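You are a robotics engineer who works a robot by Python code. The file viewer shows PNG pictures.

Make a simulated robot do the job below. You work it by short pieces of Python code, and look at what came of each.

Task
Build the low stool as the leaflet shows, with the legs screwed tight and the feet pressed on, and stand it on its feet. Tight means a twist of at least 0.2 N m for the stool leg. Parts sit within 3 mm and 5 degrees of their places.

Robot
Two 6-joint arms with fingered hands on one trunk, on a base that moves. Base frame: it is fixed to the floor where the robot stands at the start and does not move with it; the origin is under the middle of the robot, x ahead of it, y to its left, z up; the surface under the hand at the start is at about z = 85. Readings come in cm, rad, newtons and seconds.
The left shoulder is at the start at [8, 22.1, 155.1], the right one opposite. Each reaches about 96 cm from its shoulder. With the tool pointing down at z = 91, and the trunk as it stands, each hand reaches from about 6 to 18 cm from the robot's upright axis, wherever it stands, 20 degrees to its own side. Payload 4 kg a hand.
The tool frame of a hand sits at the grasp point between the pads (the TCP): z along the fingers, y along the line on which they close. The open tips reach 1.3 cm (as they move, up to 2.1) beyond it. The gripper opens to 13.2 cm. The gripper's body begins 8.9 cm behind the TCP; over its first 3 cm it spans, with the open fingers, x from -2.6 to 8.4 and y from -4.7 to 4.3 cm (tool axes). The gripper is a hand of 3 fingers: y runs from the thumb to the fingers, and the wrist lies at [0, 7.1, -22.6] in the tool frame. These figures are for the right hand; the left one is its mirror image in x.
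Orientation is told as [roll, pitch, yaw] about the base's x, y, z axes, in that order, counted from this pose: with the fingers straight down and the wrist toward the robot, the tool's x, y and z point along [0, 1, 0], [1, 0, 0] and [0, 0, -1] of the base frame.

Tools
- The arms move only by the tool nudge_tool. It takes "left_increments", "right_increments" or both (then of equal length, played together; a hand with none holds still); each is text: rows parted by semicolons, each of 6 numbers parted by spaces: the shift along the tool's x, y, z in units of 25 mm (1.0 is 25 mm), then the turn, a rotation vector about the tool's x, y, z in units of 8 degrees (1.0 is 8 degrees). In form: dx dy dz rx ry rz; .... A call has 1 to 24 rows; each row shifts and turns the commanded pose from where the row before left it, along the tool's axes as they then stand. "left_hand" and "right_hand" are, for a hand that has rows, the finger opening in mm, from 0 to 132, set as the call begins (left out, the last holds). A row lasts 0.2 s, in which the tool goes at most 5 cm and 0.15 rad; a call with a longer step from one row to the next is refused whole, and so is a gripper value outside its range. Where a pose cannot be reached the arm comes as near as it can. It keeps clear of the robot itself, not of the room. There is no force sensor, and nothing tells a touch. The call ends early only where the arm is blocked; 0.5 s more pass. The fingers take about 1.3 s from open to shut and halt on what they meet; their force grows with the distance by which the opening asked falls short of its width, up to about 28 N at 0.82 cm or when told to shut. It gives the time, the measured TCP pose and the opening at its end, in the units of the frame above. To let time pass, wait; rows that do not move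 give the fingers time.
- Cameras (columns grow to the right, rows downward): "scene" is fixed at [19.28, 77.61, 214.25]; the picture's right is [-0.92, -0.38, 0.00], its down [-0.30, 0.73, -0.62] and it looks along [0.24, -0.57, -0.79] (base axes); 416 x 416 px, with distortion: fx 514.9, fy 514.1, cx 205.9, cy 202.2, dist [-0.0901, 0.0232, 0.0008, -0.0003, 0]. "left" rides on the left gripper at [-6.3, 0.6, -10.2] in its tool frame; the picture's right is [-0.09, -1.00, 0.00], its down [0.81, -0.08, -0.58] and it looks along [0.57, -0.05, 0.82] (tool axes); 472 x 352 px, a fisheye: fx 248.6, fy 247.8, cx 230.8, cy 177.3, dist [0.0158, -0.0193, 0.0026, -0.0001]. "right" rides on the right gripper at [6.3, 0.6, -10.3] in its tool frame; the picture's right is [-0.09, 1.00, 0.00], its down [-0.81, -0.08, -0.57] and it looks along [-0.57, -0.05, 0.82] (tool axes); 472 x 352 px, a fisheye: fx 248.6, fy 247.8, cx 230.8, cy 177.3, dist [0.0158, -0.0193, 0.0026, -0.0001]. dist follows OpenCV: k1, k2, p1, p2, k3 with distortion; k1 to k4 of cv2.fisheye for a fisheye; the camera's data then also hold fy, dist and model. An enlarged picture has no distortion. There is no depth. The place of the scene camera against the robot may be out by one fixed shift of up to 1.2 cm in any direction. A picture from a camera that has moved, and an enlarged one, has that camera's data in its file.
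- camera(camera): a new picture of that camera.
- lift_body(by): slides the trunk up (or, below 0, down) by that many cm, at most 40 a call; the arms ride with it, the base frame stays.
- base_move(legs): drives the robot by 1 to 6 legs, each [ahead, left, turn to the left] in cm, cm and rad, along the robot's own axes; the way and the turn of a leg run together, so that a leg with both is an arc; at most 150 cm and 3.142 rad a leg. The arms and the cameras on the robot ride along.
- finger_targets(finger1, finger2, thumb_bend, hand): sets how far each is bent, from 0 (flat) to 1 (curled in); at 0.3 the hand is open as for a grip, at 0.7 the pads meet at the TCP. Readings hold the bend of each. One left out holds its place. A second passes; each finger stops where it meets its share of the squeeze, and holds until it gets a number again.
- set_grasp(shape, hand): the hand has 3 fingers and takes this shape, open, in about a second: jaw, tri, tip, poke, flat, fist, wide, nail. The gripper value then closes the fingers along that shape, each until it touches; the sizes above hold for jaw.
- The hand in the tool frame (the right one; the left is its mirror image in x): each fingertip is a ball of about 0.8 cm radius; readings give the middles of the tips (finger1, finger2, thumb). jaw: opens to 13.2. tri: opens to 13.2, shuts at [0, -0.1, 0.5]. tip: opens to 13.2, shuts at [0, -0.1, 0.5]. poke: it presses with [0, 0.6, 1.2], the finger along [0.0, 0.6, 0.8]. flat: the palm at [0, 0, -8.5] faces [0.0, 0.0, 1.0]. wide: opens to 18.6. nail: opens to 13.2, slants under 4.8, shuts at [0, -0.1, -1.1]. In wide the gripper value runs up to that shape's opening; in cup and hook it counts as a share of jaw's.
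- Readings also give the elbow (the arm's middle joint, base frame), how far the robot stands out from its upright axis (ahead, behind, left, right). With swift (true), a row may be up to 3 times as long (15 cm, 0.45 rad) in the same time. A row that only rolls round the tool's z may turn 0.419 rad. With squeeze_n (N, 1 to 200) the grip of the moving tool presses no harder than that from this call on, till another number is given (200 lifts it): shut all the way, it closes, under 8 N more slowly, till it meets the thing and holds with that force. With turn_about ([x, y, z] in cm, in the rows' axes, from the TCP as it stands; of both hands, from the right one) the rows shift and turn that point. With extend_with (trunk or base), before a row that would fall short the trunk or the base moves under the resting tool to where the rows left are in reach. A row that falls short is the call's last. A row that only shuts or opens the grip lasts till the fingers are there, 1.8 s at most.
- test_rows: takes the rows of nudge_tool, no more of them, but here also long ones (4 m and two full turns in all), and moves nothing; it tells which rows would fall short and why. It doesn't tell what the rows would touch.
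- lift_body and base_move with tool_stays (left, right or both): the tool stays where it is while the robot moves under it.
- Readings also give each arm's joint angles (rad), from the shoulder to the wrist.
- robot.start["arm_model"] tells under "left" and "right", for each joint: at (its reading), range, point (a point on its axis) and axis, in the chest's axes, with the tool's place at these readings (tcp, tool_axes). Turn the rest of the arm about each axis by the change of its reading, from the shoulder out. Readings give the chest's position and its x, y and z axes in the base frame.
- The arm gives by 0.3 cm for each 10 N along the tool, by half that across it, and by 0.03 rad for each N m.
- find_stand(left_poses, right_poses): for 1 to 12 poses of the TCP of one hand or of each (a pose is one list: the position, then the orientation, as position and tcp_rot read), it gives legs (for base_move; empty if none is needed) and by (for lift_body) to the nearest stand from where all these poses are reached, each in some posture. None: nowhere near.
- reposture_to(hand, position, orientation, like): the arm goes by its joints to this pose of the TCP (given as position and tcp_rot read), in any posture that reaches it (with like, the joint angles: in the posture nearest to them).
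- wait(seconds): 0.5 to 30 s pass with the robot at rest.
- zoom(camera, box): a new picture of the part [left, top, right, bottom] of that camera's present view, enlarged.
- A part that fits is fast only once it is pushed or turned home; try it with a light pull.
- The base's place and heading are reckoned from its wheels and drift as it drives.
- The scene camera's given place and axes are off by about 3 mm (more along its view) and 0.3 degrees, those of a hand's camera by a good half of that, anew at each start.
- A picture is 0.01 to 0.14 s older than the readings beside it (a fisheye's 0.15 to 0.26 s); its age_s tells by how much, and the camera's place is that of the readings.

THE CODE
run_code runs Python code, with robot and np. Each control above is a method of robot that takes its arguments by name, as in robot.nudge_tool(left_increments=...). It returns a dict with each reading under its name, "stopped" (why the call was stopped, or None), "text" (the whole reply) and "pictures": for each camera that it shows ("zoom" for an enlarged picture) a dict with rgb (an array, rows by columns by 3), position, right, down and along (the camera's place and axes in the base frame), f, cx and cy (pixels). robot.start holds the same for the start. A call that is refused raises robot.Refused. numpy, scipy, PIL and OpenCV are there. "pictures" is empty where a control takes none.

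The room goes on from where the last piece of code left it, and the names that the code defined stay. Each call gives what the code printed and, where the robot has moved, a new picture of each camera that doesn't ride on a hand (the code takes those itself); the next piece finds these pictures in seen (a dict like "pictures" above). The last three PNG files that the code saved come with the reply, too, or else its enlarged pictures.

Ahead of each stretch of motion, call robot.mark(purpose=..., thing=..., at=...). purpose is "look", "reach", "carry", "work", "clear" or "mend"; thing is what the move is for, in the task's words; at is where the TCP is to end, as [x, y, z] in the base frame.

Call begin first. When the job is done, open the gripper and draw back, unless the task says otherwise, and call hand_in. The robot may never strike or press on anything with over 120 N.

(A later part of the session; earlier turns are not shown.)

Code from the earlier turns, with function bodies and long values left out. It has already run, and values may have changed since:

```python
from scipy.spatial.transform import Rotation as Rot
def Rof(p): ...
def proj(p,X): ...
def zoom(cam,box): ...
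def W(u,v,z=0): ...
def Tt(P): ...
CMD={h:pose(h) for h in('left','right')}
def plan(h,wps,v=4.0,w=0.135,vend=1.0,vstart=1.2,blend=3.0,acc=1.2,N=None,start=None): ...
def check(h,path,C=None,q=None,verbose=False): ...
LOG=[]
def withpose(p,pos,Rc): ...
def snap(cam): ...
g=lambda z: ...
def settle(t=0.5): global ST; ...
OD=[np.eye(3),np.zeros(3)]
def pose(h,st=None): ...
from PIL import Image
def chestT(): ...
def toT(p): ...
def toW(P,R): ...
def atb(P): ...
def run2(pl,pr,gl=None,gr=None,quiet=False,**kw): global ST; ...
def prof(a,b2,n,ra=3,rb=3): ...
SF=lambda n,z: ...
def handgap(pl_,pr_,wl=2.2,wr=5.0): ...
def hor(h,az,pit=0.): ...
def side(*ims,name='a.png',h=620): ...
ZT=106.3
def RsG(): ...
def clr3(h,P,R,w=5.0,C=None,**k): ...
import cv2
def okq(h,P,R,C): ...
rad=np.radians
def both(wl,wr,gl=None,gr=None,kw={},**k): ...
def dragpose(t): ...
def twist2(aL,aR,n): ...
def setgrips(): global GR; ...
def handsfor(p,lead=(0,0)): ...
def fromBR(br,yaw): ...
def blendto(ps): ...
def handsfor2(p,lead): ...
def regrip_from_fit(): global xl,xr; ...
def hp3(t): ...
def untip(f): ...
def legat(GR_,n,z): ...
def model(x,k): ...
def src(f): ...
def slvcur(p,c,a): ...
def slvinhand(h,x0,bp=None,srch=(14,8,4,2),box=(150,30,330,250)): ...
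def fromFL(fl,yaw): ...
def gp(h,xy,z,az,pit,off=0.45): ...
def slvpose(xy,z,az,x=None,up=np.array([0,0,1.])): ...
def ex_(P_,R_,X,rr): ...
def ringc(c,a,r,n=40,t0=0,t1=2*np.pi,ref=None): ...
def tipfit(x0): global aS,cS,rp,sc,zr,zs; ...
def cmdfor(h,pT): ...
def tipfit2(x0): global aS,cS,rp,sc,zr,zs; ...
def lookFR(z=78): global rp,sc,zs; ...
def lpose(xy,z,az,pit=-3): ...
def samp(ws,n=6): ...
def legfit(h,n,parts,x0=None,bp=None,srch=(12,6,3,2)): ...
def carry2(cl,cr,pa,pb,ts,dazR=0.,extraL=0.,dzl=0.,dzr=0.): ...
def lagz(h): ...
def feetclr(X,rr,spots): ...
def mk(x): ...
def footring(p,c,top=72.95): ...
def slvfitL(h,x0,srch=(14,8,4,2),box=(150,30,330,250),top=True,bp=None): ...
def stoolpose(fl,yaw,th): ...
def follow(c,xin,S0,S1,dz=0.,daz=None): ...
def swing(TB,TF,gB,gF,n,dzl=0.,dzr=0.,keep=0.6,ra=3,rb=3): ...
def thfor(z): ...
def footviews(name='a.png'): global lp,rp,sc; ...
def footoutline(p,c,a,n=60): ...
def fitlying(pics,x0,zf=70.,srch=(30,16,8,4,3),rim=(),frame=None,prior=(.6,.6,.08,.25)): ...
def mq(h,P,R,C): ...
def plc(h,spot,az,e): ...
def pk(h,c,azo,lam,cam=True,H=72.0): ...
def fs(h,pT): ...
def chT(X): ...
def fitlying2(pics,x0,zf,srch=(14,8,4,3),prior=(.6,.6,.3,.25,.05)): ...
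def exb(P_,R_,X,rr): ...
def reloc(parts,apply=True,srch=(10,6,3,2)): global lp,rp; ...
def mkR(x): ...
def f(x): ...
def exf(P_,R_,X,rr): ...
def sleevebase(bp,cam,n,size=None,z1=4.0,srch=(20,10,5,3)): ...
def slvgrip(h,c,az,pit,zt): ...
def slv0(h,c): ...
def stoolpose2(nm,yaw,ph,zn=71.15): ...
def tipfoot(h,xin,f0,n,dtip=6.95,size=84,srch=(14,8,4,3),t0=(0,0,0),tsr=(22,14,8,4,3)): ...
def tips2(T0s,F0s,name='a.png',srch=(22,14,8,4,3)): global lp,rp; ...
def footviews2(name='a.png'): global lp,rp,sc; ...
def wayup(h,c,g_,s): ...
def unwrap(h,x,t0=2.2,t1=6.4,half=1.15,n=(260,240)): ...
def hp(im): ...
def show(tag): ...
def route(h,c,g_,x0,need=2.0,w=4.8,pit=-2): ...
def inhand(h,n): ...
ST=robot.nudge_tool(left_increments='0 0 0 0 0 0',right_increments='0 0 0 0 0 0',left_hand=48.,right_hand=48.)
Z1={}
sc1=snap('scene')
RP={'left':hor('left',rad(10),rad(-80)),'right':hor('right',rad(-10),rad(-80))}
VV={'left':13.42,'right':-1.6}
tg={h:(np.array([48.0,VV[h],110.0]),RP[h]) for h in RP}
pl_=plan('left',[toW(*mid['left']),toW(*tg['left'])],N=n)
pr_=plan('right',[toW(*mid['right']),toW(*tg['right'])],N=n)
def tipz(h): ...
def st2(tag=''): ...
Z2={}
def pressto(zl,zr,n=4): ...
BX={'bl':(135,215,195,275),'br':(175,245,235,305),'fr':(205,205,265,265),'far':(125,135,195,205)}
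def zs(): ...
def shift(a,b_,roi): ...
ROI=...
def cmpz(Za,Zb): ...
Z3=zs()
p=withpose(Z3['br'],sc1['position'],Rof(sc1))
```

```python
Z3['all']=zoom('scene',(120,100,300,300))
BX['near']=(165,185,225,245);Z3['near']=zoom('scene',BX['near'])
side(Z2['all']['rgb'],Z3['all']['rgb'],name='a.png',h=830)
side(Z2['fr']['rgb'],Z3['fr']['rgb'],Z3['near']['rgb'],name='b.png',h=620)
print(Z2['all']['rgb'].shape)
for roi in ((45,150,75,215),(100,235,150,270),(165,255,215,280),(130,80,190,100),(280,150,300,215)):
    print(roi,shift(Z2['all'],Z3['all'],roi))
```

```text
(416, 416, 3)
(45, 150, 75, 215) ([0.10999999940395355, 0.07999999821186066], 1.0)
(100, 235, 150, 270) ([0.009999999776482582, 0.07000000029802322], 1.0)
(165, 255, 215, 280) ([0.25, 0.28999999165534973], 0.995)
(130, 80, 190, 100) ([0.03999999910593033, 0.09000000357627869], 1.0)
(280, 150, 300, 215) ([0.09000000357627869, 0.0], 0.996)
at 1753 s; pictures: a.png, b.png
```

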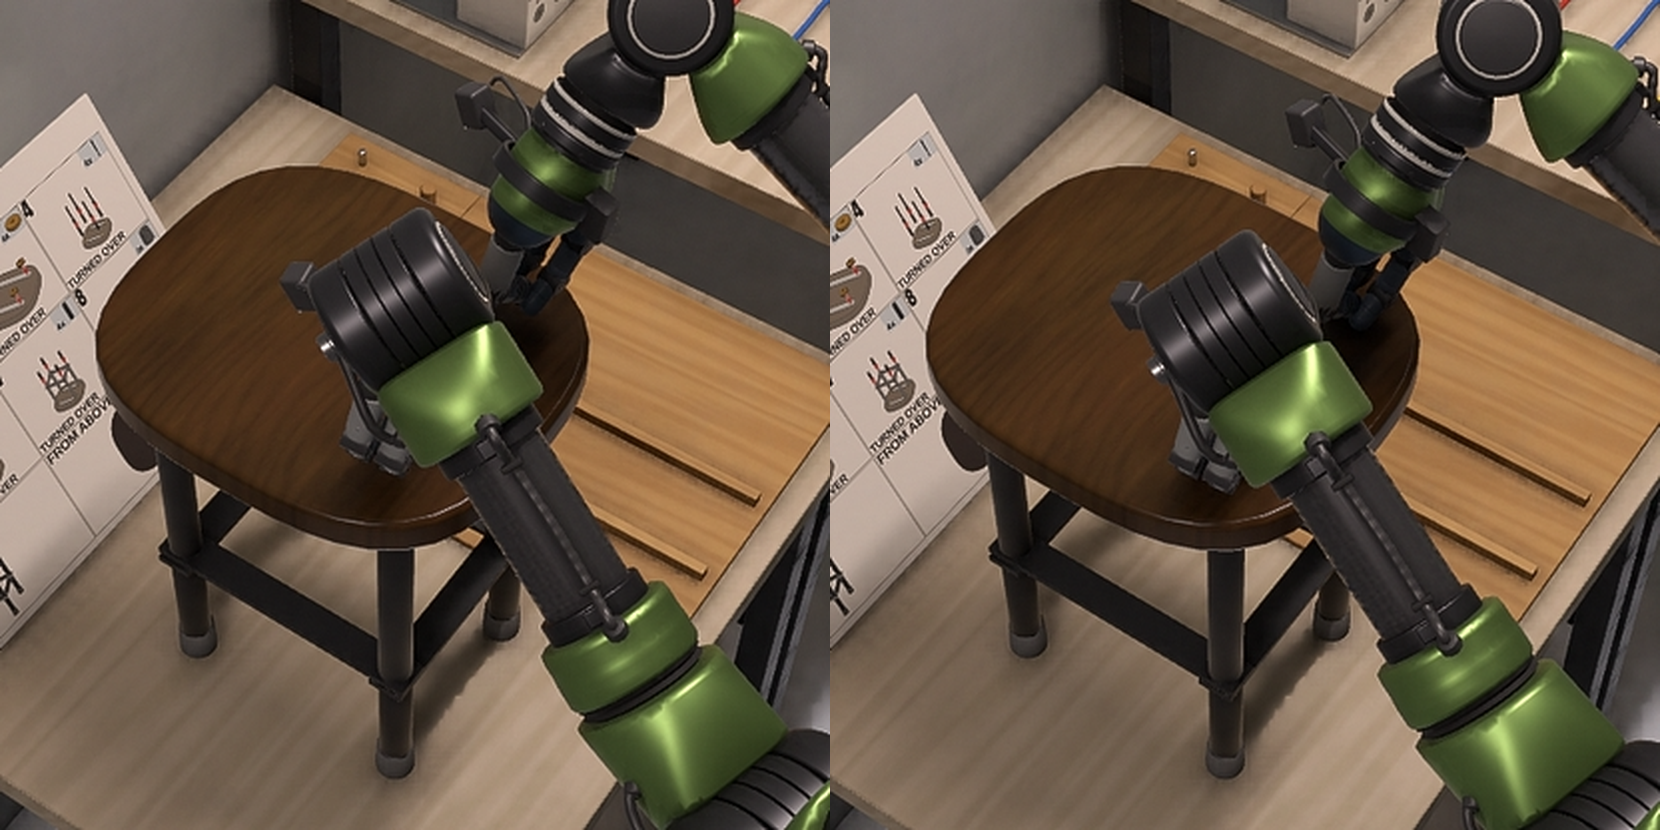

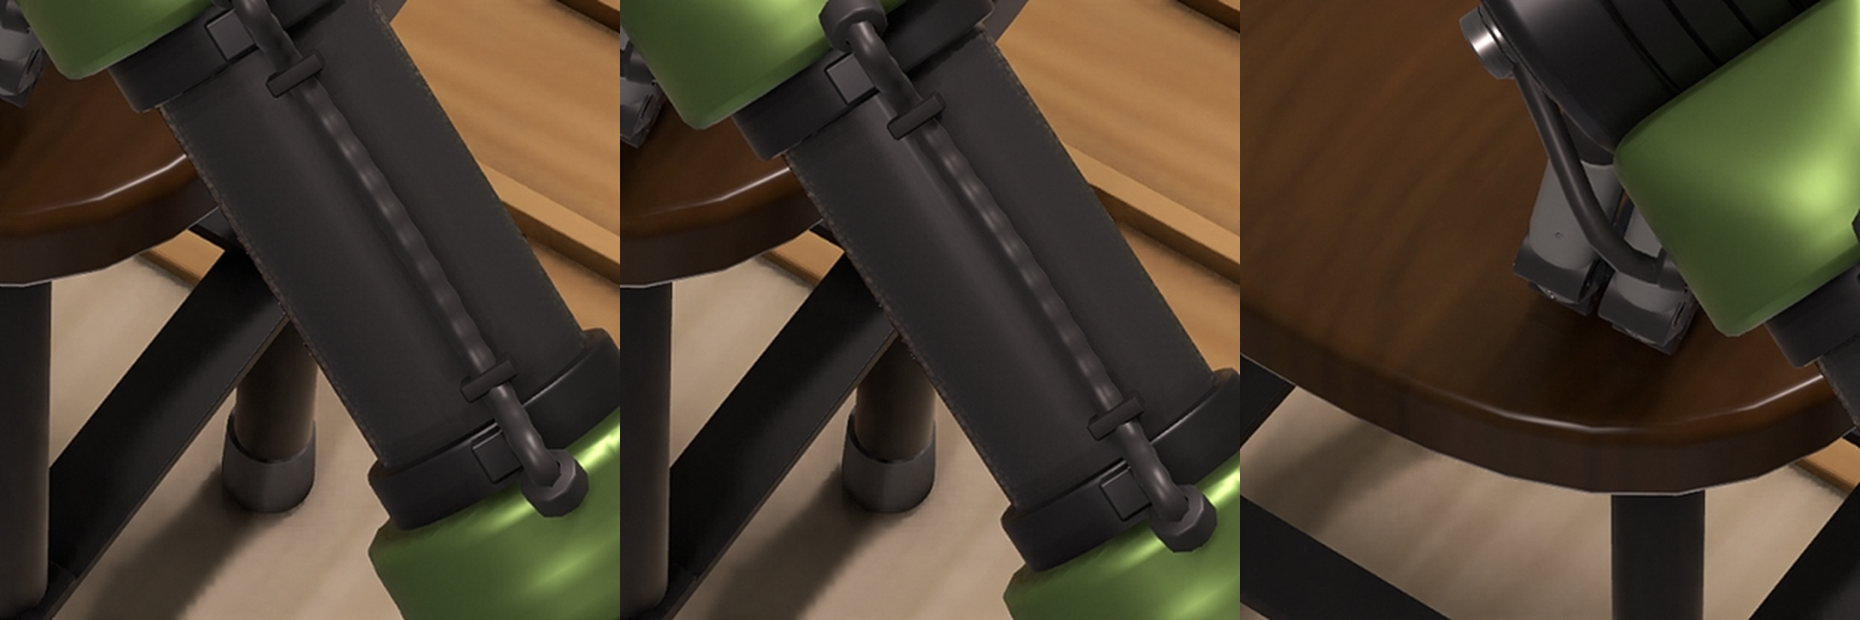

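```python
pressto(107.22,107.3,2)
Z4=zs();Z4['all']=zoom('scene',(120,100,300,300));cmpz(Z3,Z4)
print('near rim',shift(Z3['near'],Z4['near'],(130,300,380,345)),shift(Z2['fr'],Z4['fr'],(0,165,90,205)),shift(Z2['fr'],Z3['fr'],(0,165,90,205)))
```

```text
left cmd z 107.22 meas z 108.41 err [0.03 0.2  1.19] [-0.007 -0.002 -0.003] tips low [107.53 107.39 107.76] [[-1.19, 0.14, 0.29], [1.23, 0.01, 0.01], [-0.01, 0.24, -0.15]] [0.73, 0.74, 0.75] chest 149.8
 right cmd z 107.30 meas z 108.40 err [-0.01 -0.17  1.1 ] [-0.001 -0.004  0.003] tips low [107.53 107.34 107.65] [[1.29, 0.05, 0.3], [-1.21, -0.1, 0.05], [0.07, 0.05, -0.04]] [0.73, 0.75, 0.75] chest 149.8
BLbar ([0.10999999940395355, -0.10999999940395355], 1.0)
BLfoot ([0.03999999910593033, -0.05000000074505806], 1.0)
BLseat ([0.10000000149011612, -0.029999999329447746], 1.0)
BRbar ([0.07000000029802322, 0.05000000074505806], 0.999)
BRfoot ([0.019999999552965164, 0.09000000357627869], 1.0)
FRfoot ([0.05999999865889549, 0.009999999776482582], 0.999)
near rim ([0.15000000596046448, 0.019999999552965164], 1.0) ([0.6100000143051147, 0.7400000095367432], 1.0) ([0.4300000071525574, 0.6800000071525574], 1.0)
at 1754 s; pictures: scene, 5509_zoom.png, 5510_zoom.png, 5511_zoom.png
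```

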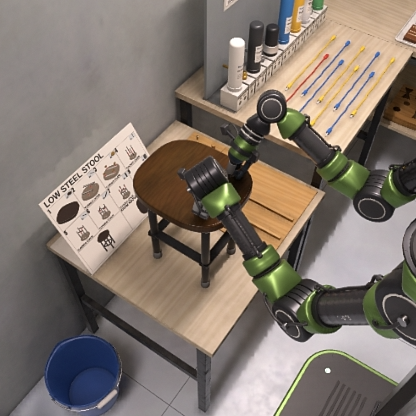

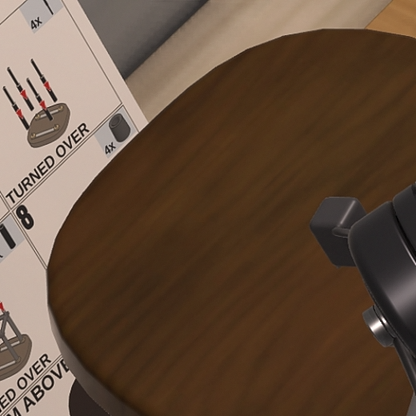

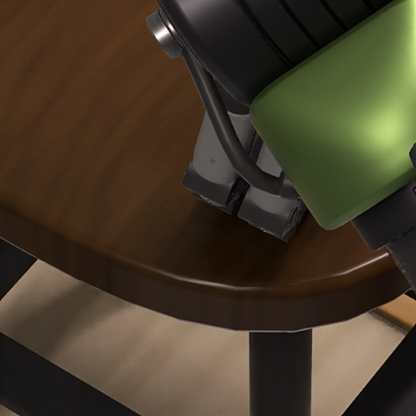

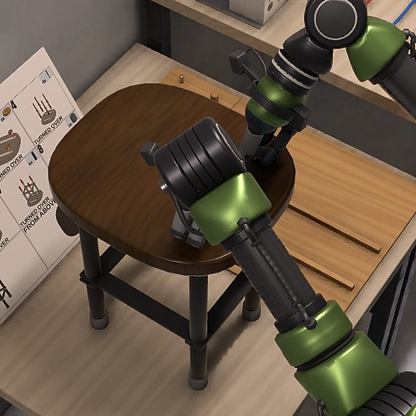

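```python
tg2={h:(np.array([66.2,VV[h],109.3]),RP[h]) for h in RP}
robot.mark(purpose='reach',thing='stool seat over the far legs',at=atb(toW(*tg2['right'])[0]))
wp={h:[toW(np.array([48.0,VV[h],110.3]),RP[h]),toW(np.array([57,VV[h],111.0]),RP[h]),toW(np.array([66.2,VV[h],110.5]),RP[h]),toW(*tg2[h])] for h in RP}
both(wp['left'],wp['right'],blend=1.0,v=3.6)
st2()
Z5=zs();Z5['all']=zoom('scene',(120,100,300,300));cmpz(Z4,Z5)
print('near rim',shift(Z2['fr'],Z5['fr'],(0,165,90,205)))
side(Z5['all']['rgb'],Z5['bl']['rgb'],Z5['far']['rgb'],name='a.png',h=620)
```

```text
left t=1757.4 tab [ 66.157  13.355 109.32 ] yaw_t 99.9 err [-0.043 -0.065  0.02 ] [-0.005  0.001 -0.002] w 0.02 chest z 149.79 stopped: None
right t=1757.4 tab [ 66.245  -1.712 109.2  ] yaw_t -99.9 err [ 0.045 -0.112 -0.1  ] [0.002 0.    0.002] w 0.01 chest z 149.79 stopped: None
 left cmd z 109.30 meas z 109.32 err [-0.04 -0.06  0.02] [-0.005  0.001 -0.002] tips low [108.44 108.07 108.49] [[-1.19, 0.14, 0.29], [1.24, -0.08, 0.24], [-0.04, 0.14, 0.04]] [0.73, 0.74, 0.75] chest 149.79
 right cmd z 109.30 meas z 109.20 err [ 0.04 -0.11 -0.1 ] [0.002 0.    0.002] tips low [108.33 108.   108.45] [[1.29, 0.05, 0.3], [-1.21, -0.06, 0.19], [0.07, 0.05, -0.04]] [0.73, 0.74, 0.75] chest 149.79
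BLbar ([-0.11999999731779099, -0.029999999329447746], 1.0)
BLfoot ([-0.0, -0.019999999552965164], 1.0)
BLseat ([2.3399999141693115, 0.5400000214576721], 0.939)
BRbar ([-0.05999999865889549, -0.18000000715255737], 1.0)
BRfoot ([0.07000000029802322, -0.1599999964237213], 1.0)
FRfoot ([-6.909999847412109, -9.09000015258789], 0.327)
near rim ([-2.0, 27.18000030517578], 0.605)
at 1757 s; pictures: scene, a.png
```

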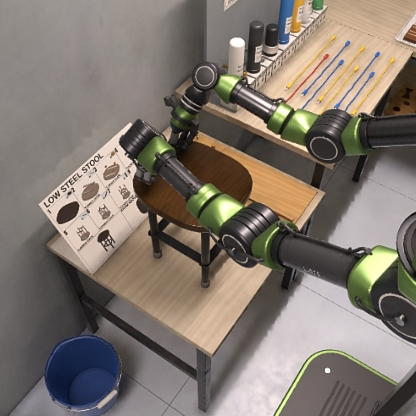

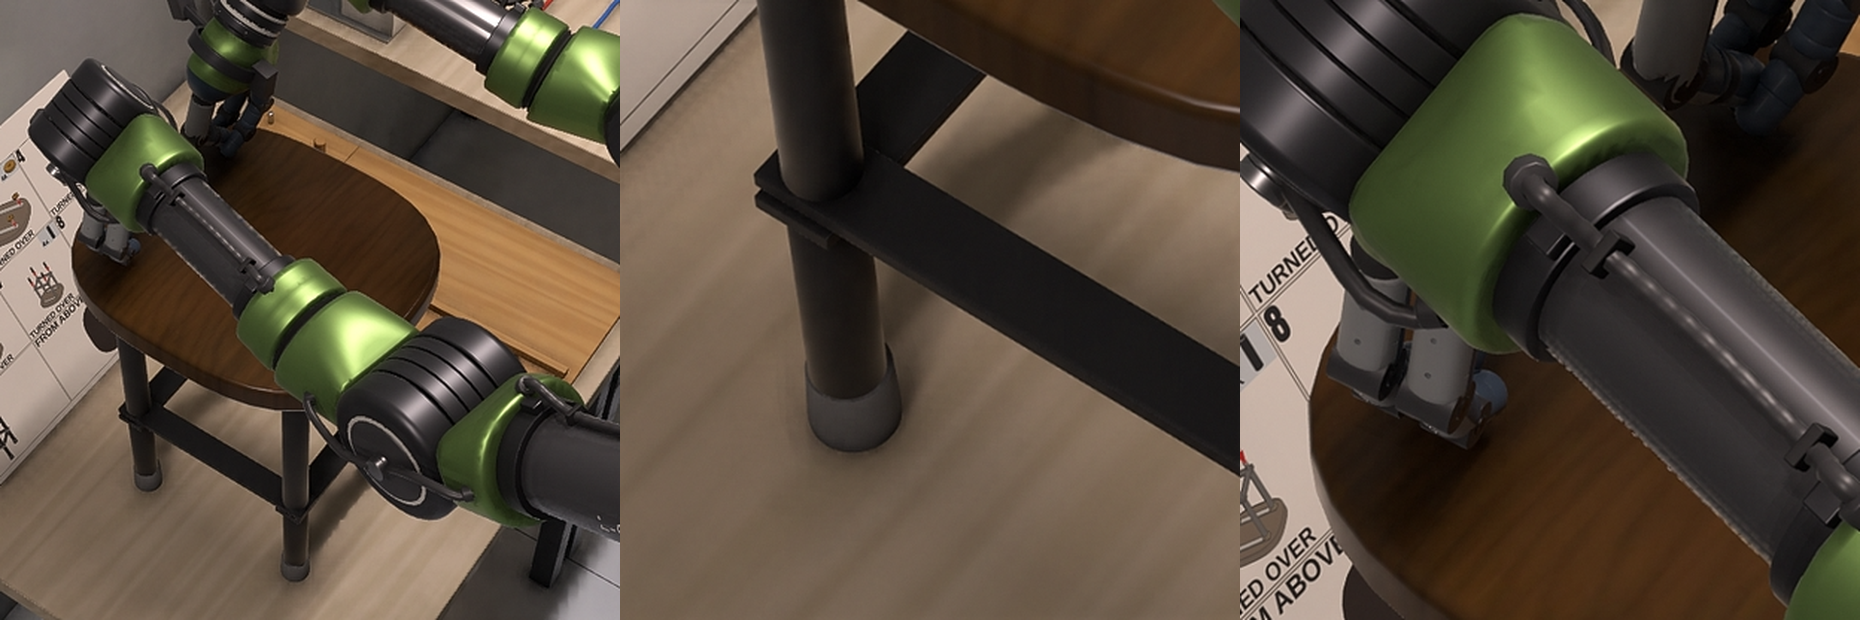

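```python
BX['farL']=(122,180,172,230);BX['farR']=(180,130,230,180)
Z5['farL']=zoom('scene',BX['farL']);Z5['farR']=zoom('scene',BX['farR'])
robot.mark(purpose='work',thing='feet (pressed on through the seat)',at=atb(W(66.2,-1.6,107.4)))
pressto(107.35,107.4,4)
Z6=zs()
print('BLbar',shift(Z5['bl'],Z6['bl'],ROI['BLbar'][1]),'farL rim',shift(Z5['farL'],Z6['farL'],(90,140,260,330)))
side(Z5['farL']['rgb'],Z6['farL']['rgb'],Z6['farR']['rgb'],name='a.png',h=620)
```

```text
left cmd z 107.35 meas z 108.35 err [0.   0.29 1.  ] [-0.006 -0.008 -0.003] tips low [107.48 107.42 107.52] [[-1.19, 0.14, 0.29], [1.22, -0.17, -0.09], [-0.04, 0.14, 0.04]] [0.73, 0.75, 0.75] chest 149.88
 right cmd z 107.40 meas z 108.55 err [ 0.02 -0.2   1.15] [ 0.003 -0.005  0.001] tips low [107.68 107.46 107.8 ] [[1.29, 0.05, 0.3], [-1.24, -0.18, 0.07], [0.07, 0.05, -0.04]] [0.73, 0.75, 0.75] chest 149.88
BLbar ([-0.029999999329447746, 0.07000000029802322], 1.0) farL rim ([-0.029999999329447746, 0.03999999910593033], 1.0)
at 1758 s; pictures: scene, a.png
```

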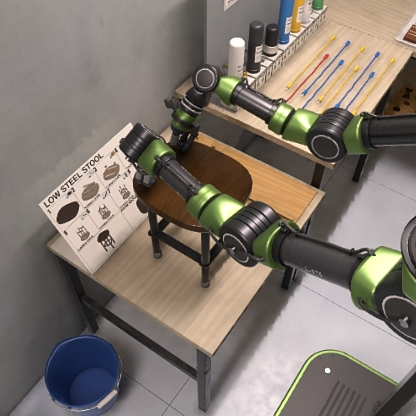

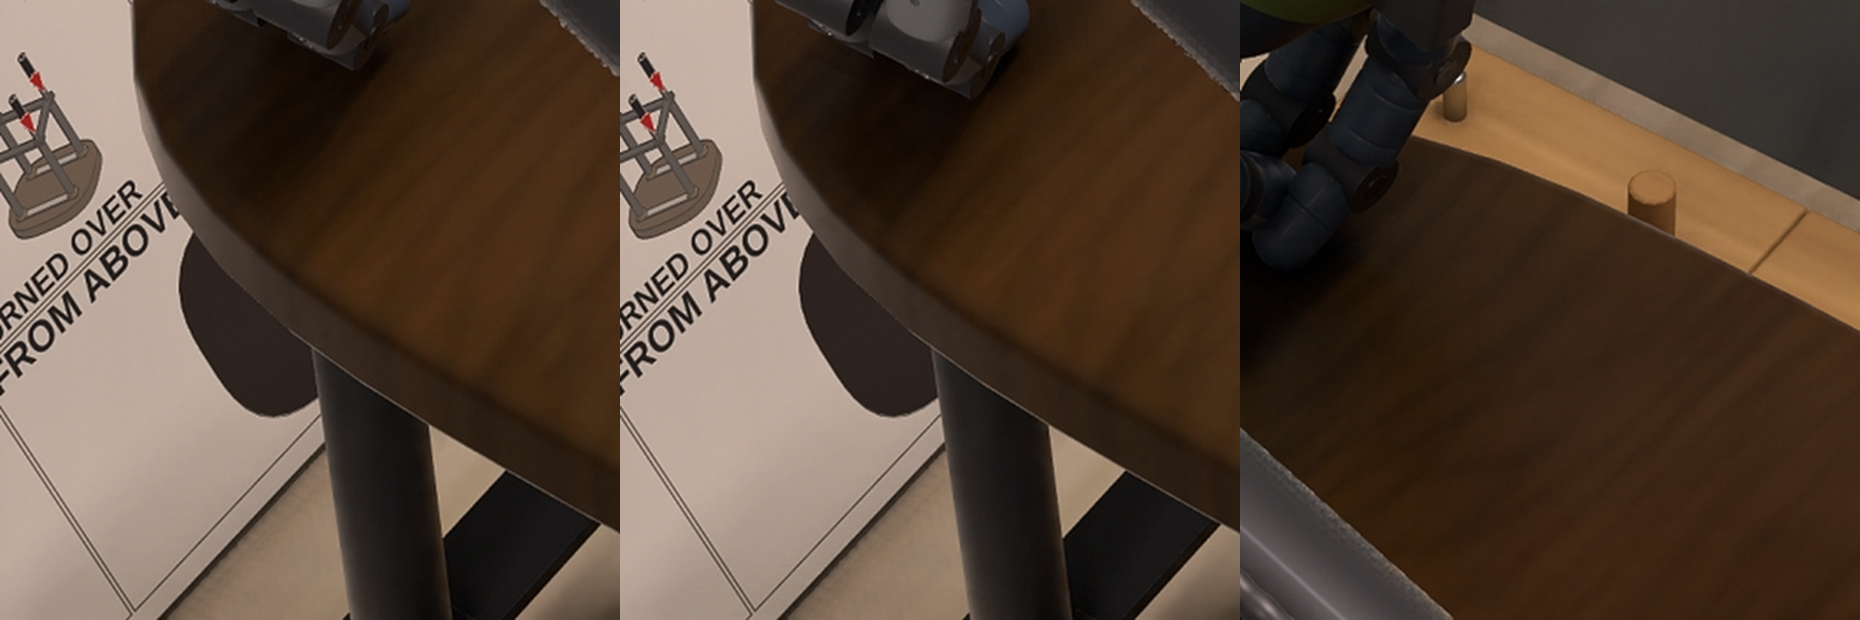

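```python
print('farR rim',shift(Z5['farR'],Z6['farR'],(130,95,250,150)),'farL lower rim',shift(Z5['farL'],Z6['farL'],(290,270,330,330)))
print(len(LOG))
rows=[]
for i,(h,c_,s) in enumerate(LOG):
    hs=('left','right') if h=='both' else (h,)
    for hh in hs:
        try:
            cc=c_[hh] if h=='both' else c_
            zc=cc[0][2];zm=s[hh+'_position'][2]
            if 103<zm<112 and zm-zc>0.25:
                rows.append((i,hh,s['clock'],round(float(zc),2),zm,round(float(zm-zc),2),round(float(cc[1][2,2]),2),s[hh+'_shape'],s[hh+'_width'],s[hh+'_fingertips'],np.round(Tt(cc[0])[:2],1).tolist()))
        except Exception as e: pass
for r in rows: print(r)
print(OD)
```

```text
farR rim ([-0.009999999776482582, 0.27000001072883606], 1.0) farL lower rim ([-0.14000000059604645, 0.07000000029802322], 1.0)
489
(269, 'right', 957.3, 105.62, 106.5, 0.88, -1.0, 'jaw', 2.36, [[1.15, 1.82, 0.37], [-1.25, 1.75, 0.44], [-0.03, -1.69, 0.32]], [46.0, 3.1])
(280, 'right', 983.9, 105.32, 106.27, 0.95, -0.99, 'jaw', 2.43, [[1.19, 1.94, 0.34], [-1.14, 1.86, 0.4], [0.04, -1.71, 0.23]], [61.0, 2.8])
(289, 'right', 1008.9, 105.3, 106.28, 0.98, -1.0, 'jaw', 2.37, [[1.2, 1.68, 0.4], [-1.24, 1.7, 0.36], [-0.03, -1.68, 0.19]], [46.2, 21.9])
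(299, 'right', 1032.9, 105.42, 106.29, 0.87, -1.0, 'jaw', 2.22, [[1.27, 1.69, 0.41], [-1.19, 1.68, 0.43], [-0.03, -1.76, 0.31]], [61.3, 21.7])
(326, 'right', 1197.8, 105.7, 106.46, 0.76, -1.0, 'jaw', 2.33, [[1.15, 1.73, 0.52], [-1.15, 1.39, 0.42], [0.07, -1.87, 0.15]], [53.9, 7.3])
(327, 'right', 1199.0, 105.25, 106.42, 1.17, -1.0, 'jaw', 2.36, [[1.15, 1.73, 0.52], [-1.15, 1.39, 0.42], [0.07, -1.87, 0.15]], [53.9, 7.3])
(330, 'right', 1207.6, 105.26, 106.21, 0.95, -1.0, 'jaw', 2.15, [[1.21, 1.7, 0.47], [-1.2, 1.64, 0.47], [0.02, -1.9, 0.32]], [66.9, 15.0])
(334, 'right', 1217.8, 105.37, 106.27, 0.9, -1.0, 'jaw', 2.37, [[1.25, 1.37, 0.44], [-1.23, 1.46, 0.53], [-0.06, -2.03, 0.21]], [44.3, 23.7])
(338, 'right', 1222.2, 105.8, 106.25, 0.45, -1.0, 'jaw', 2.2, [[1.2, 1.44, 0.44], [-1.22, 1.36, 0.53], [0.01, -2.04, 0.27]], [44.3, 23.7])
(339, 'right', 1223.2, 105.0, 106.24, 1.24, -1.0, 'jaw', 2.28, [[1.22, 1.5, 0.36], [-1.17, 1.36, 0.45], [0.04, -1.87, 0.18]], [44.3, 23.7])
(346, 'right', 1235.3, 105.21, 106.18, 0.97, -1.0, 'jaw', 2.36, [[1.2, 1.82, 0.42], [-1.2, 1.47, 0.41], [-0.05, -1.76, 0.23]], [57.5, 31.3])
(485, 'left', 1753.2, 107.8, 108.57, 0.77, -0.98, 'jaw', 0.02, [[-1.19, 0.14, 0.29], [1.21, 0.04, 0.09], [0.02, 0.14, -0.02]], [48.0, 13.4])
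(485, 'right', 1753.2, 107.8, 108.69, 0.89, -0.98, 'jaw', 0.01, [[1.29, 0.05, 0.3], [-1.19, 0.0, 0.17], [0.07, 0.05, -0.04]], [48.0, -1.6])
(486, 'left', 1754.3, 107.22, 108.41, 1.19, -0.98, 'jaw', 0.02, [[-1.19, 0.14, 0.29], [1.23, 0.01, 0.01], [-0.01, 0.24, -0.15]], [48.0, 13.4])
(486, 'right', 1754.3, 107.3, 108.4, 1.1, -0.98, 'jaw', 0.01, [[1.29, 0.05, 0.3], [-1.21, -0.1, 0.05], [0.07, 0.05, -0.04]], [48.0, -1.6])
(488, 'left', 1758.4, 107.35, 108.35, 1.0, -0.98, 'jaw', 0.02, [[-1.19, 0.14, 0.29], [1.22, -0.17, -0.09], [-0.04, 0.14, 0.04]], [66.2, 13.4])
(488, 'right', 1758.4, 107.4, 108.55, 1.15, -0.98, 'jaw', 0.01, [[1.29, 0.05, 0.3], [-1.24, -0.18, 0.07], [0.07, 0.05, -0.04]], [66.2, -1.6])
[array([[ 0.998, -0.069,  0.   ],
       [ 0.069,  0.998,  0.   ],
       [ 0.   ,  0.   ,  1.   ]]), array([-1.099,  1.811,  0.   ])]
at 1758 s; pictures: none, as the robot has not moved
```

```python
for i in list(range(265,272))+list(range(276,282))+list(range(286,291))+list(range(296,301))+list(range(322,349)):
    h,c_,s=LOG[i]
    hh='right'
    if h=='left': continue
    cc=c_[hh] if h=='both' else c_
    print(i,h,s['clock'],'cmd %.2f meas %.2f err %.2f'%(cc[0][2],s[hh+'_position'][2],s[hh+'_position'][2]-cc[0][2]),'w',s[hh+'_width'],np.round(Tt(cc[0])[:2],1),np.round(np.array(s[hh+'_fingertips'])[:,2],2))
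```

```text
265 right 949.9 cmd 109.67 meas 109.49 err -0.18 w 2.16 [45.9  3. ] [0.48 0.45 0.38]
266 right 952.0 cmd 108.47 meas 108.33 err -0.14 w 2.19 [46.   3.1] [0.48 0.45 0.38]
267 right 954.2 cmd 107.57 meas 107.41 err -0.16 w 2.28 [46.   3.1] [0.48 0.52 0.3 ]
268 right 955.9 cmd 106.67 meas 106.72 err 0.05 w 2.25 [46.   3.1] [0.48 0.52 0.3 ]
269 right 957.3 cmd 105.62 meas 106.50 err 0.88 w 2.36 [46.   3.1] [0.37 0.44 0.32]
270 right 958.6 cmd 106.72 meas 106.61 err -0.11 w 2.36 [46.   3.1] [0.35 0.44 0.32]
271 right 959.8 cmd 107.17 meas 106.69 err -0.48 w 2.26 [46.   3.1] [0.57 0.54 0.32]
276 right 972.1 cmd 77.16 meas 76.97 err -0.19 w 2.36 [ 71.5 -34.8] [0.46 0.54 0.21]
277 right 976.7 cmd 112.00 meas 111.82 err -0.18 w 2.42 [61.2  3. ] [0.44 0.46 0.21]
278 right 978.5 cmd 109.21 meas 109.11 err -0.10 w 2.33 [61.   2.9] [0.41 0.46 0.33]
279 right 980.8 cmd 107.90 meas 107.74 err -0.16 w 2.33 [61.   2.8] [0.41 0.46 0.42]
280 right 983.9 cmd 105.32 meas 106.27 err 0.95 w 2.43 [61.   2.8] [0.34 0.4  0.23]
281 right 985.4 cmd 106.93 meas 106.45 err -0.48 w 2.38 [61.   2.8] [0.34 0.4  0.32]
286 right 1002.2 cmd 112.02 meas 111.91 err -0.11 w 2.28 [46.3 22.1] [0.54 0.48 0.3 ]
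287 right 1004.1 cmd 109.24 meas 109.14 err -0.10 w 2.29 [46.2 21.9] [0.5  0.48 0.3 ]
288 right 1006.0 cmd 108.02 meas 108.03 err 0.01 w 2.29 [46.2 21.9] [0.5  0.48 0.3 ]
289 right 1008.9 cmd 105.30 meas 106.28 err 0.98 w 2.37 [46.2 21.9] [0.4  0.36 0.19]
290 right 1010.5 cmd 106.81 meas 106.54 err -0.27 w 2.33 [46.2 21.9] [0.4  0.47 0.19]
296 right 1026.6 cmd 112.00 meas 111.83 err -0.17 w 2.12 [61.3 21.8] [0.45 0.43 0.33]
297 right 1028.2 cmd 109.31 meas 109.01 err -0.30 w 2.12 [61.2 21.7] [0.45 0.43 0.33]
298 right 1030.1 cmd 108.24 meas 108.22 err -0.02 w 2.12 [61.3 21.7] [0.45 0.43 0.33]
299 right 1032.9 cmd 105.42 meas 106.29 err 0.87 w 2.22 [61.3 21.7] [0.41 0.43 0.31]
300 right 1034.5 cmd 106.98 meas 106.49 err -0.49 w 2.12 [61.3 21.7] [0.47 0.49 0.31]
323 both 1191.0 cmd 114.48 meas 114.59 err 0.11 w 2.27 [53.7  7.4] [0.55 0.4  0.38]
324 right 1193.0 cmd 109.56 meas 109.58 err 0.02 w 2.27 [53.9  7.4] [0.55 0.4  0.38]
325 right 1194.9 cmd 107.91 meas 108.01 err 0.10 w 2.27 [53.9  7.3] [0.55 0.4  0.38]
326 right 1197.8 cmd 105.70 meas 106.46 err 0.76 w 2.33 [53.9  7.3] [0.52 0.42 0.15]
327 right 1199.0 cmd 105.25 meas 106.42 err 1.17 w 2.36 [53.9  7.3] [0.52 0.42 0.15]
328 right 1200.2 cmd 107.14 meas 106.68 err -0.46 w 2.19 [53.9  7.3] [0.5  0.42 0.33]
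329 right 1204.3 cmd 106.60 meas 106.54 err -0.06 w 4.54 [66.9 15. ] [0.52 0.6  0.35]
330 right 1207.6 cmd 105.26 meas 106.21 err 0.95 w 2.15 [66.9 15. ] [0.47 0.47 0.32]
331 right 1208.6 cmd 106.86 meas 106.62 err -0.24 w 2.15 [66.9 15. ] [0.48 0.47 0.41]
332 right 1209.2 cmd 107.08 meas 106.67 err -0.41 w 2.1 [66.9 15. ] [0.53 0.51 0.41]
333 right 1214.2 cmd 106.60 meas 106.63 err 0.03 w 4.69 [44.3 23.7] [0.46 0.52 0.4 ]
334 right 1217.8 cmd 105.37 meas 106.27 err 0.90 w 2.37 [44.3 23.7] [0.44 0.53 0.21]
335 right 1219.5 cmd 107.05 meas 107.03 err -0.02 w 2.18 [44.3 23.7] [0.52 0.48 0.27]
336 right 1220.8 cmd 106.55 meas 106.70 err 0.15 w 2.19 [44.3 23.7] [0.52 0.48 0.27]
337 right 1221.4 cmd 106.20 meas 106.40 err 0.20 w 2.19 [44.3 23.7] [0.52 0.48 0.27]
338 right 1222.2 cmd 105.80 meas 106.25 err 0.45 w 2.2 [44.3 23.7] [0.44 0.53 0.27]
339 right 1223.2 cmd 105.00 meas 106.24 err 1.24 w 2.28 [44.3 23.7] [0.36 0.45 0.18]
340 right 1224.3 cmd 106.60 meas 106.44 err -0.16 w 2.2 [44.3 23.7] [0.42 0.51 0.25]
341 right 1225.0 cmd 106.72 meas 106.47 err -0.25 w 2.19 [44.3 23.7] [0.42 0.51 0.31]
342 right 1226.1 cmd 106.40 meas 106.46 err 0.06 w 2.18 [44.3 23.7] [0.42 0.54 0.31]
343 right 1228.6 cmd 112.00 meas 112.21 err 0.21 w 4.65 [44.3 23.7] [0.44 0.52 0.39]
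344 right 1231.6 cmd 106.60 meas 106.52 err -0.08 w 4.65 [57.3 31.4] [0.44 0.52 0.39]
345 right 1232.8 cmd 106.60 meas 106.53 err -0.07 w 3.21 [57.5 31.3] [0.58 0.51 0.38]
346 right 1235.3 cmd 105.21 meas 106.18 err 0.97 w 2.36 [57.5 31.3] [0.42 0.41 0.23]
347 right 1236.8 cmd 106.72 meas 106.34 err -0.38 w 2.3 [57.5 31.3] [0.42 0.47 0.28]
348 right 1237.9 cmd 106.42 meas 106.33 err -0.09 w 2.27 [57.5 31.3] [0.42 0.47 0.28]
at 1758 s; pictures: none, as the robot has not moved
```

```python
sc=snap('scene')
def avgzoom(box,n=6):
    ps=[zoom('scene',box) for _ in range(n)];p=withpose(ps[0],sc['position'],Rof(sc));return dict(p,rgb=np.mean([q['rgb'].astype(np.float32) for q in ps],0))
def bright(im,k=3.0): return np.clip(255*(np.clip(im*k/255,0,1))**0.8,0,255).astype(np.uint8)
ZB={'BL':avgzoom((135,215,195,275)),'BR':avgzoom((175,240,235,300)),'FR':withpose(dict(Z1['fr'],rgb=Z1['fr']['rgb'].astype(np.float32)),sc1['position'],Rof(sc1))}
Rs,G=RsG();ims=[]
for n,p in ZB.items():
    t=G+Rs@SF(n,ZT);c0=proj(p,W(t[0],t[1],83.7));c1=proj(p,W(t[0],t[1],71.5));print(n,t,c0,c1)
    row=[]
    for c_ in (c0,c1):
        x0,y0=int(c_[0]-55),int(c_[1]-45);x0=max(0,x0);crop=bright(p['rgb'])[y0:y0+110,x0:x0+110];row.append(cv2.resize(crop,(605,605),interpolation=cv2.INTER_CUBIC))
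    ims.append(np.vstack(row))
Image.fromarray(np.hstack(ims)).save('a.png')
```

```text
BL [66.7   13.342 70.924] [128.118 110.325] [148.427 257.673]
BR [47.728 13.425 70.927] [202.487 143.126] [202.744 284.029]
FR [47.675 -1.583 70.974] [183.196 148.381] [172.74  296.758]
at 1758 s; pictures: a.png
```

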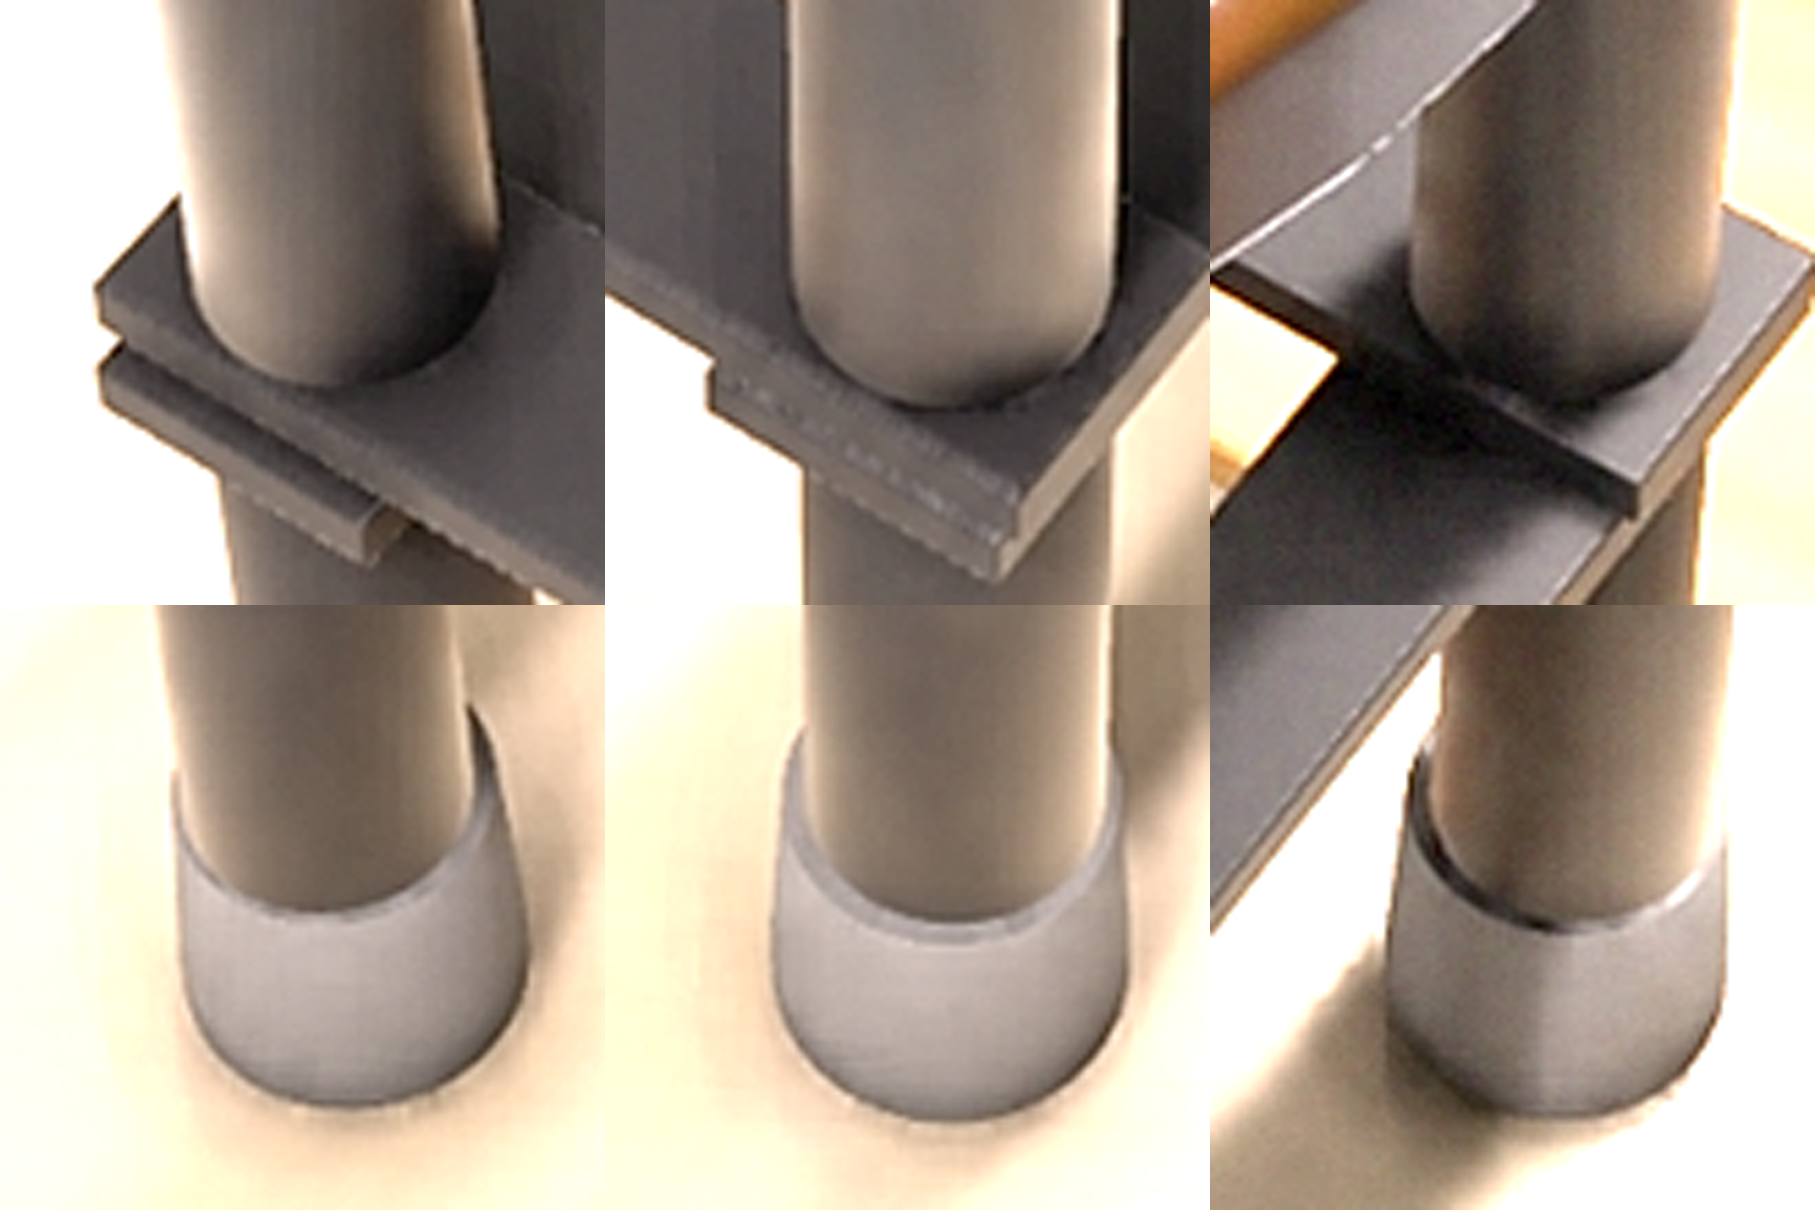

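```python
from scipy.optimize import brentq
obs={'BL':(390,912-605,1105-605),'BR':(408,923-605,1120-605),'FR':(403,920-605,1115-605)}
th=np.linspace(0,2*np.pi,120)
for n,p in ZB.items():
    t=G+Rs@SF(n,ZT);c0=proj(p,W(t[0],t[1],83.7));c1=proj(p,W(t[0],t[1],71.5))
    front=lambda z,r:max(proj(p,W(t[0]+r*np.cos(a),t[1]+r*np.sin(a),z))[1] for a in th)
    ys=[int(c0[1]-45)+obs[n][0]/5.5-0.5,int(c1[1]-45)+obs[n][1]/5.5-0.5,int(c1[1]-45)+obs[n][2]/5.5-0.5]
    zz=[brentq(lambda z:front(z,r)-y,60,95) for y,r in zip(ys,(1.24,1.25,1.45))]
    print(n,np.round(zz,2),'shoulder-foot top %.2f'%(zz[0]-zz[1]),'shoulder-floor %.2f'%(zz[0]-zz[2]))
```

```text
BL [83.53 72.63 69.84] shoulder-foot top 10.91 shoulder-floor 13.69
BR [83.4  72.61 69.64] shoulder-foot top 10.80 shoulder-floor 13.76
FR [83.33 72.48 69.67] shoulder-foot top 10.85 shoulder-floor 13.66
at 1758 s; pictures: none, as the robot has not moved
```

```python
fin={'left':(np.array([34.0,22.0,118.0]),hor('left',rad(0),rad(-45))),'right':(np.array([34.0,-8.0,118.0]),hor('right',rad(0),rad(-45)))}
up={h:(np.array([66.0,VV[h],111.2]),RP[h]) for h in RP}
md={h:(np.array([63.0,VV[h]+(2 if h=='left' else -2),115.0]),hor(h,rad(8 if h=='left' else -8),rad(-76))) for h in RP}
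c,A=chestT()
for h in fin: print(h,okq(h,*fin[h],(c,A)),clr3(h,*fin[h],8.0),clr3(h,*md[h],8.0))
pl_=plan('left',[toW(*md['left']),toW(*fin['left'])],start=toW(*up['left']));pr_=plan('right',[toW(*md['right']),toW(*fin['right'])],start=toW(*up['right']));n=max(len(pl_),len(pr_))
pl_=plan('left',[toW(*md['left']),toW(*fin['left'])],start=toW(*up['left']),N=n);pr_=plan('right',[toW(*md['right']),toW(*fin['right'])],start=toW(*up['right']),N=n)
print(n,check('left',pl_)[:2],check('right',pr_)[:2])
for k,(a,b_) in enumerate(zip(pl_,pr_)): 
    w_=min(8,2*(k+2));print(clr3('left',*toT(a),w_),clr3('right',*toT(b_),w_),round(handgap(toT(a),toT(b_),w_,w_),1))
```

```text
left 0.017094815620923853 (12.2, 45.9, 0.02) (6.2, 30.5, 0.49)
right 0.016403673061992752 (11.7, 40.9, 0.02) (6.1, 30.5, 0.38)
11 (0.017, 0.26) (0.016, 0.25)
(3.6, 27.4, 0.61) (3.6, 27.4, 0.48) 5.0
(5.4, 30.0, 0.52) (5.3, 29.9, 0.4) 5.0
(6.5, 33.3, 0.44) (6.4, 33.2, 0.33) 4.8
(6.9, 36.7, 0.4) (6.8, 36.6, 0.3) 6.2
(7.5, 40.0, 0.38) (7.3, 37.7, 0.28) 7.6
(8.1, 41.7, 0.37) (7.8, 38.0, 0.27) 9.0
(8.5, 42.2, 0.38) (8.4, 39.0, 0.27) 10.4
(8.9, 43.6, 0.27) (8.8, 41.0, 0.25) 11.9
(9.9, 45.6, 0.14) (9.6, 41.0, 0.13) 13.2
(11.3, 45.8, 0.06) (10.8, 40.9, 0.06) 14.2
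(12.2, 45.9, 0.02) (11.7, 40.9, 0.02) 14.8
at 1758 s; pictures: none, as the robot has not moved
```

```python
fin={'left':(np.array([39.0,30.0,117.0]),hor('left',rad(0),rad(-50))),'right':(np.array([39.0,-14.0,117.0]),hor('right',rad(0),rad(-50)))}
for h in fin: print(h,okq(h,*fin[h],(c,A)),clr3(h,*fin[h],8.0))
pl_=plan('left',[toW(*md['left']),toW(*fin['left'])],start=toW(*up['left']));pr_=plan('right',[toW(*md['right']),toW(*fin['right'])],start=toW(*up['right']));n=max(len(pl_),len(pr_))
pl_=plan('left',[toW(*md['left']),toW(*fin['left'])],start=toW(*up['left']),N=n);pr_=plan('right',[toW(*md['right']),toW(*fin['right'])],start=toW(*up['right']),N=n)
ml,mr=check('left',pl_)[0],check('right',pr_)[0];print(n,ml,mr)
assert min(ml,mr)>0.12 and min(clr3(h,*toT(a),8.0)[0] for h,p_ in(('left',pl_),('right',pr_)) for a in p_)>2.5
robot.mark(purpose='clear',thing='stool',at=atb(toW(*fin['right'])[0]))
both([toW(*up['left'])],[toW(*up['right'])],v=2.0)
run2(pl_,pr_,gl=80,gr=80)
settle()
sc=snap('scene');lp=snap('left');rp=snap('right')
Z7=zs();Z7['all']=zoom('scene',(120,130,270,300))
cmpz(Z1|{'bl':Z1['bl'],'br':Z1['br']},Z7)
print('near rim',shift(Z1['fr'],Z7['fr'],(0,165,90,205)))
side(bright(avgzoom((120,130,270,300))['rgb'],1.5),zoom('scene',(30,110,340,416))['rgb'],name='a.png',h=900)
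side(g(lp),g(rp),name='b.png',h=660)
```

```text
left 0.17864371292206593 (12.2, 45.1, 0.18)
right 0.19130394644406268 (10.3, 36.2, 0.19)
11 0.178 0.192
left t=1760.4 tab [ 65.996  13.444 111.15 ] yaw_t 99.9 err [-0.004  0.024 -0.05 ] [-0.004 -0.    -0.002] w 0.02 chest z 149.79 stopped: None
right t=1760.4 tab [ 66.025  -1.598 111.3  ] yaw_t -99.9 err [0.025 0.002 0.1  ] [0.002 0.003 0.001] w 0.01 chest z 149.79 stopped: None
left t=1763.8 tab [ 39.028  30.088 117.17 ] yaw_t 90.4 err [0.028 0.088 0.17 ] [-0.001  0.003  0.007] w 8.02 chest z 149.61 stopped: None
right t=1763.8 tab [ 38.898 -13.811 117.14 ] yaw_t -90.1 err [-0.102  0.189  0.14 ] [-0.002  0.002 -0.002] w 8.03 chest z 149.61 stopped: None
BLbar ([0.27000001072883606, -0.009999999776482582], 1.0)
BLfoot ([0.2199999988079071, -0.019999999552965164], 0.999)
BLseat ([-0.5400000214576721, -0.1899999976158142], 0.999)
BRbar ([63.52000045776367, -2.0899999141693115], 0.826)
BRfoot ([0.20999999344348907, 0.07999999821186066], 0.999)
FRfoot fail
near rim ([-3.440000057220459, -3.569999933242798], 0.513)
at 1764 s; pictures: scene, a.png, b.png
```

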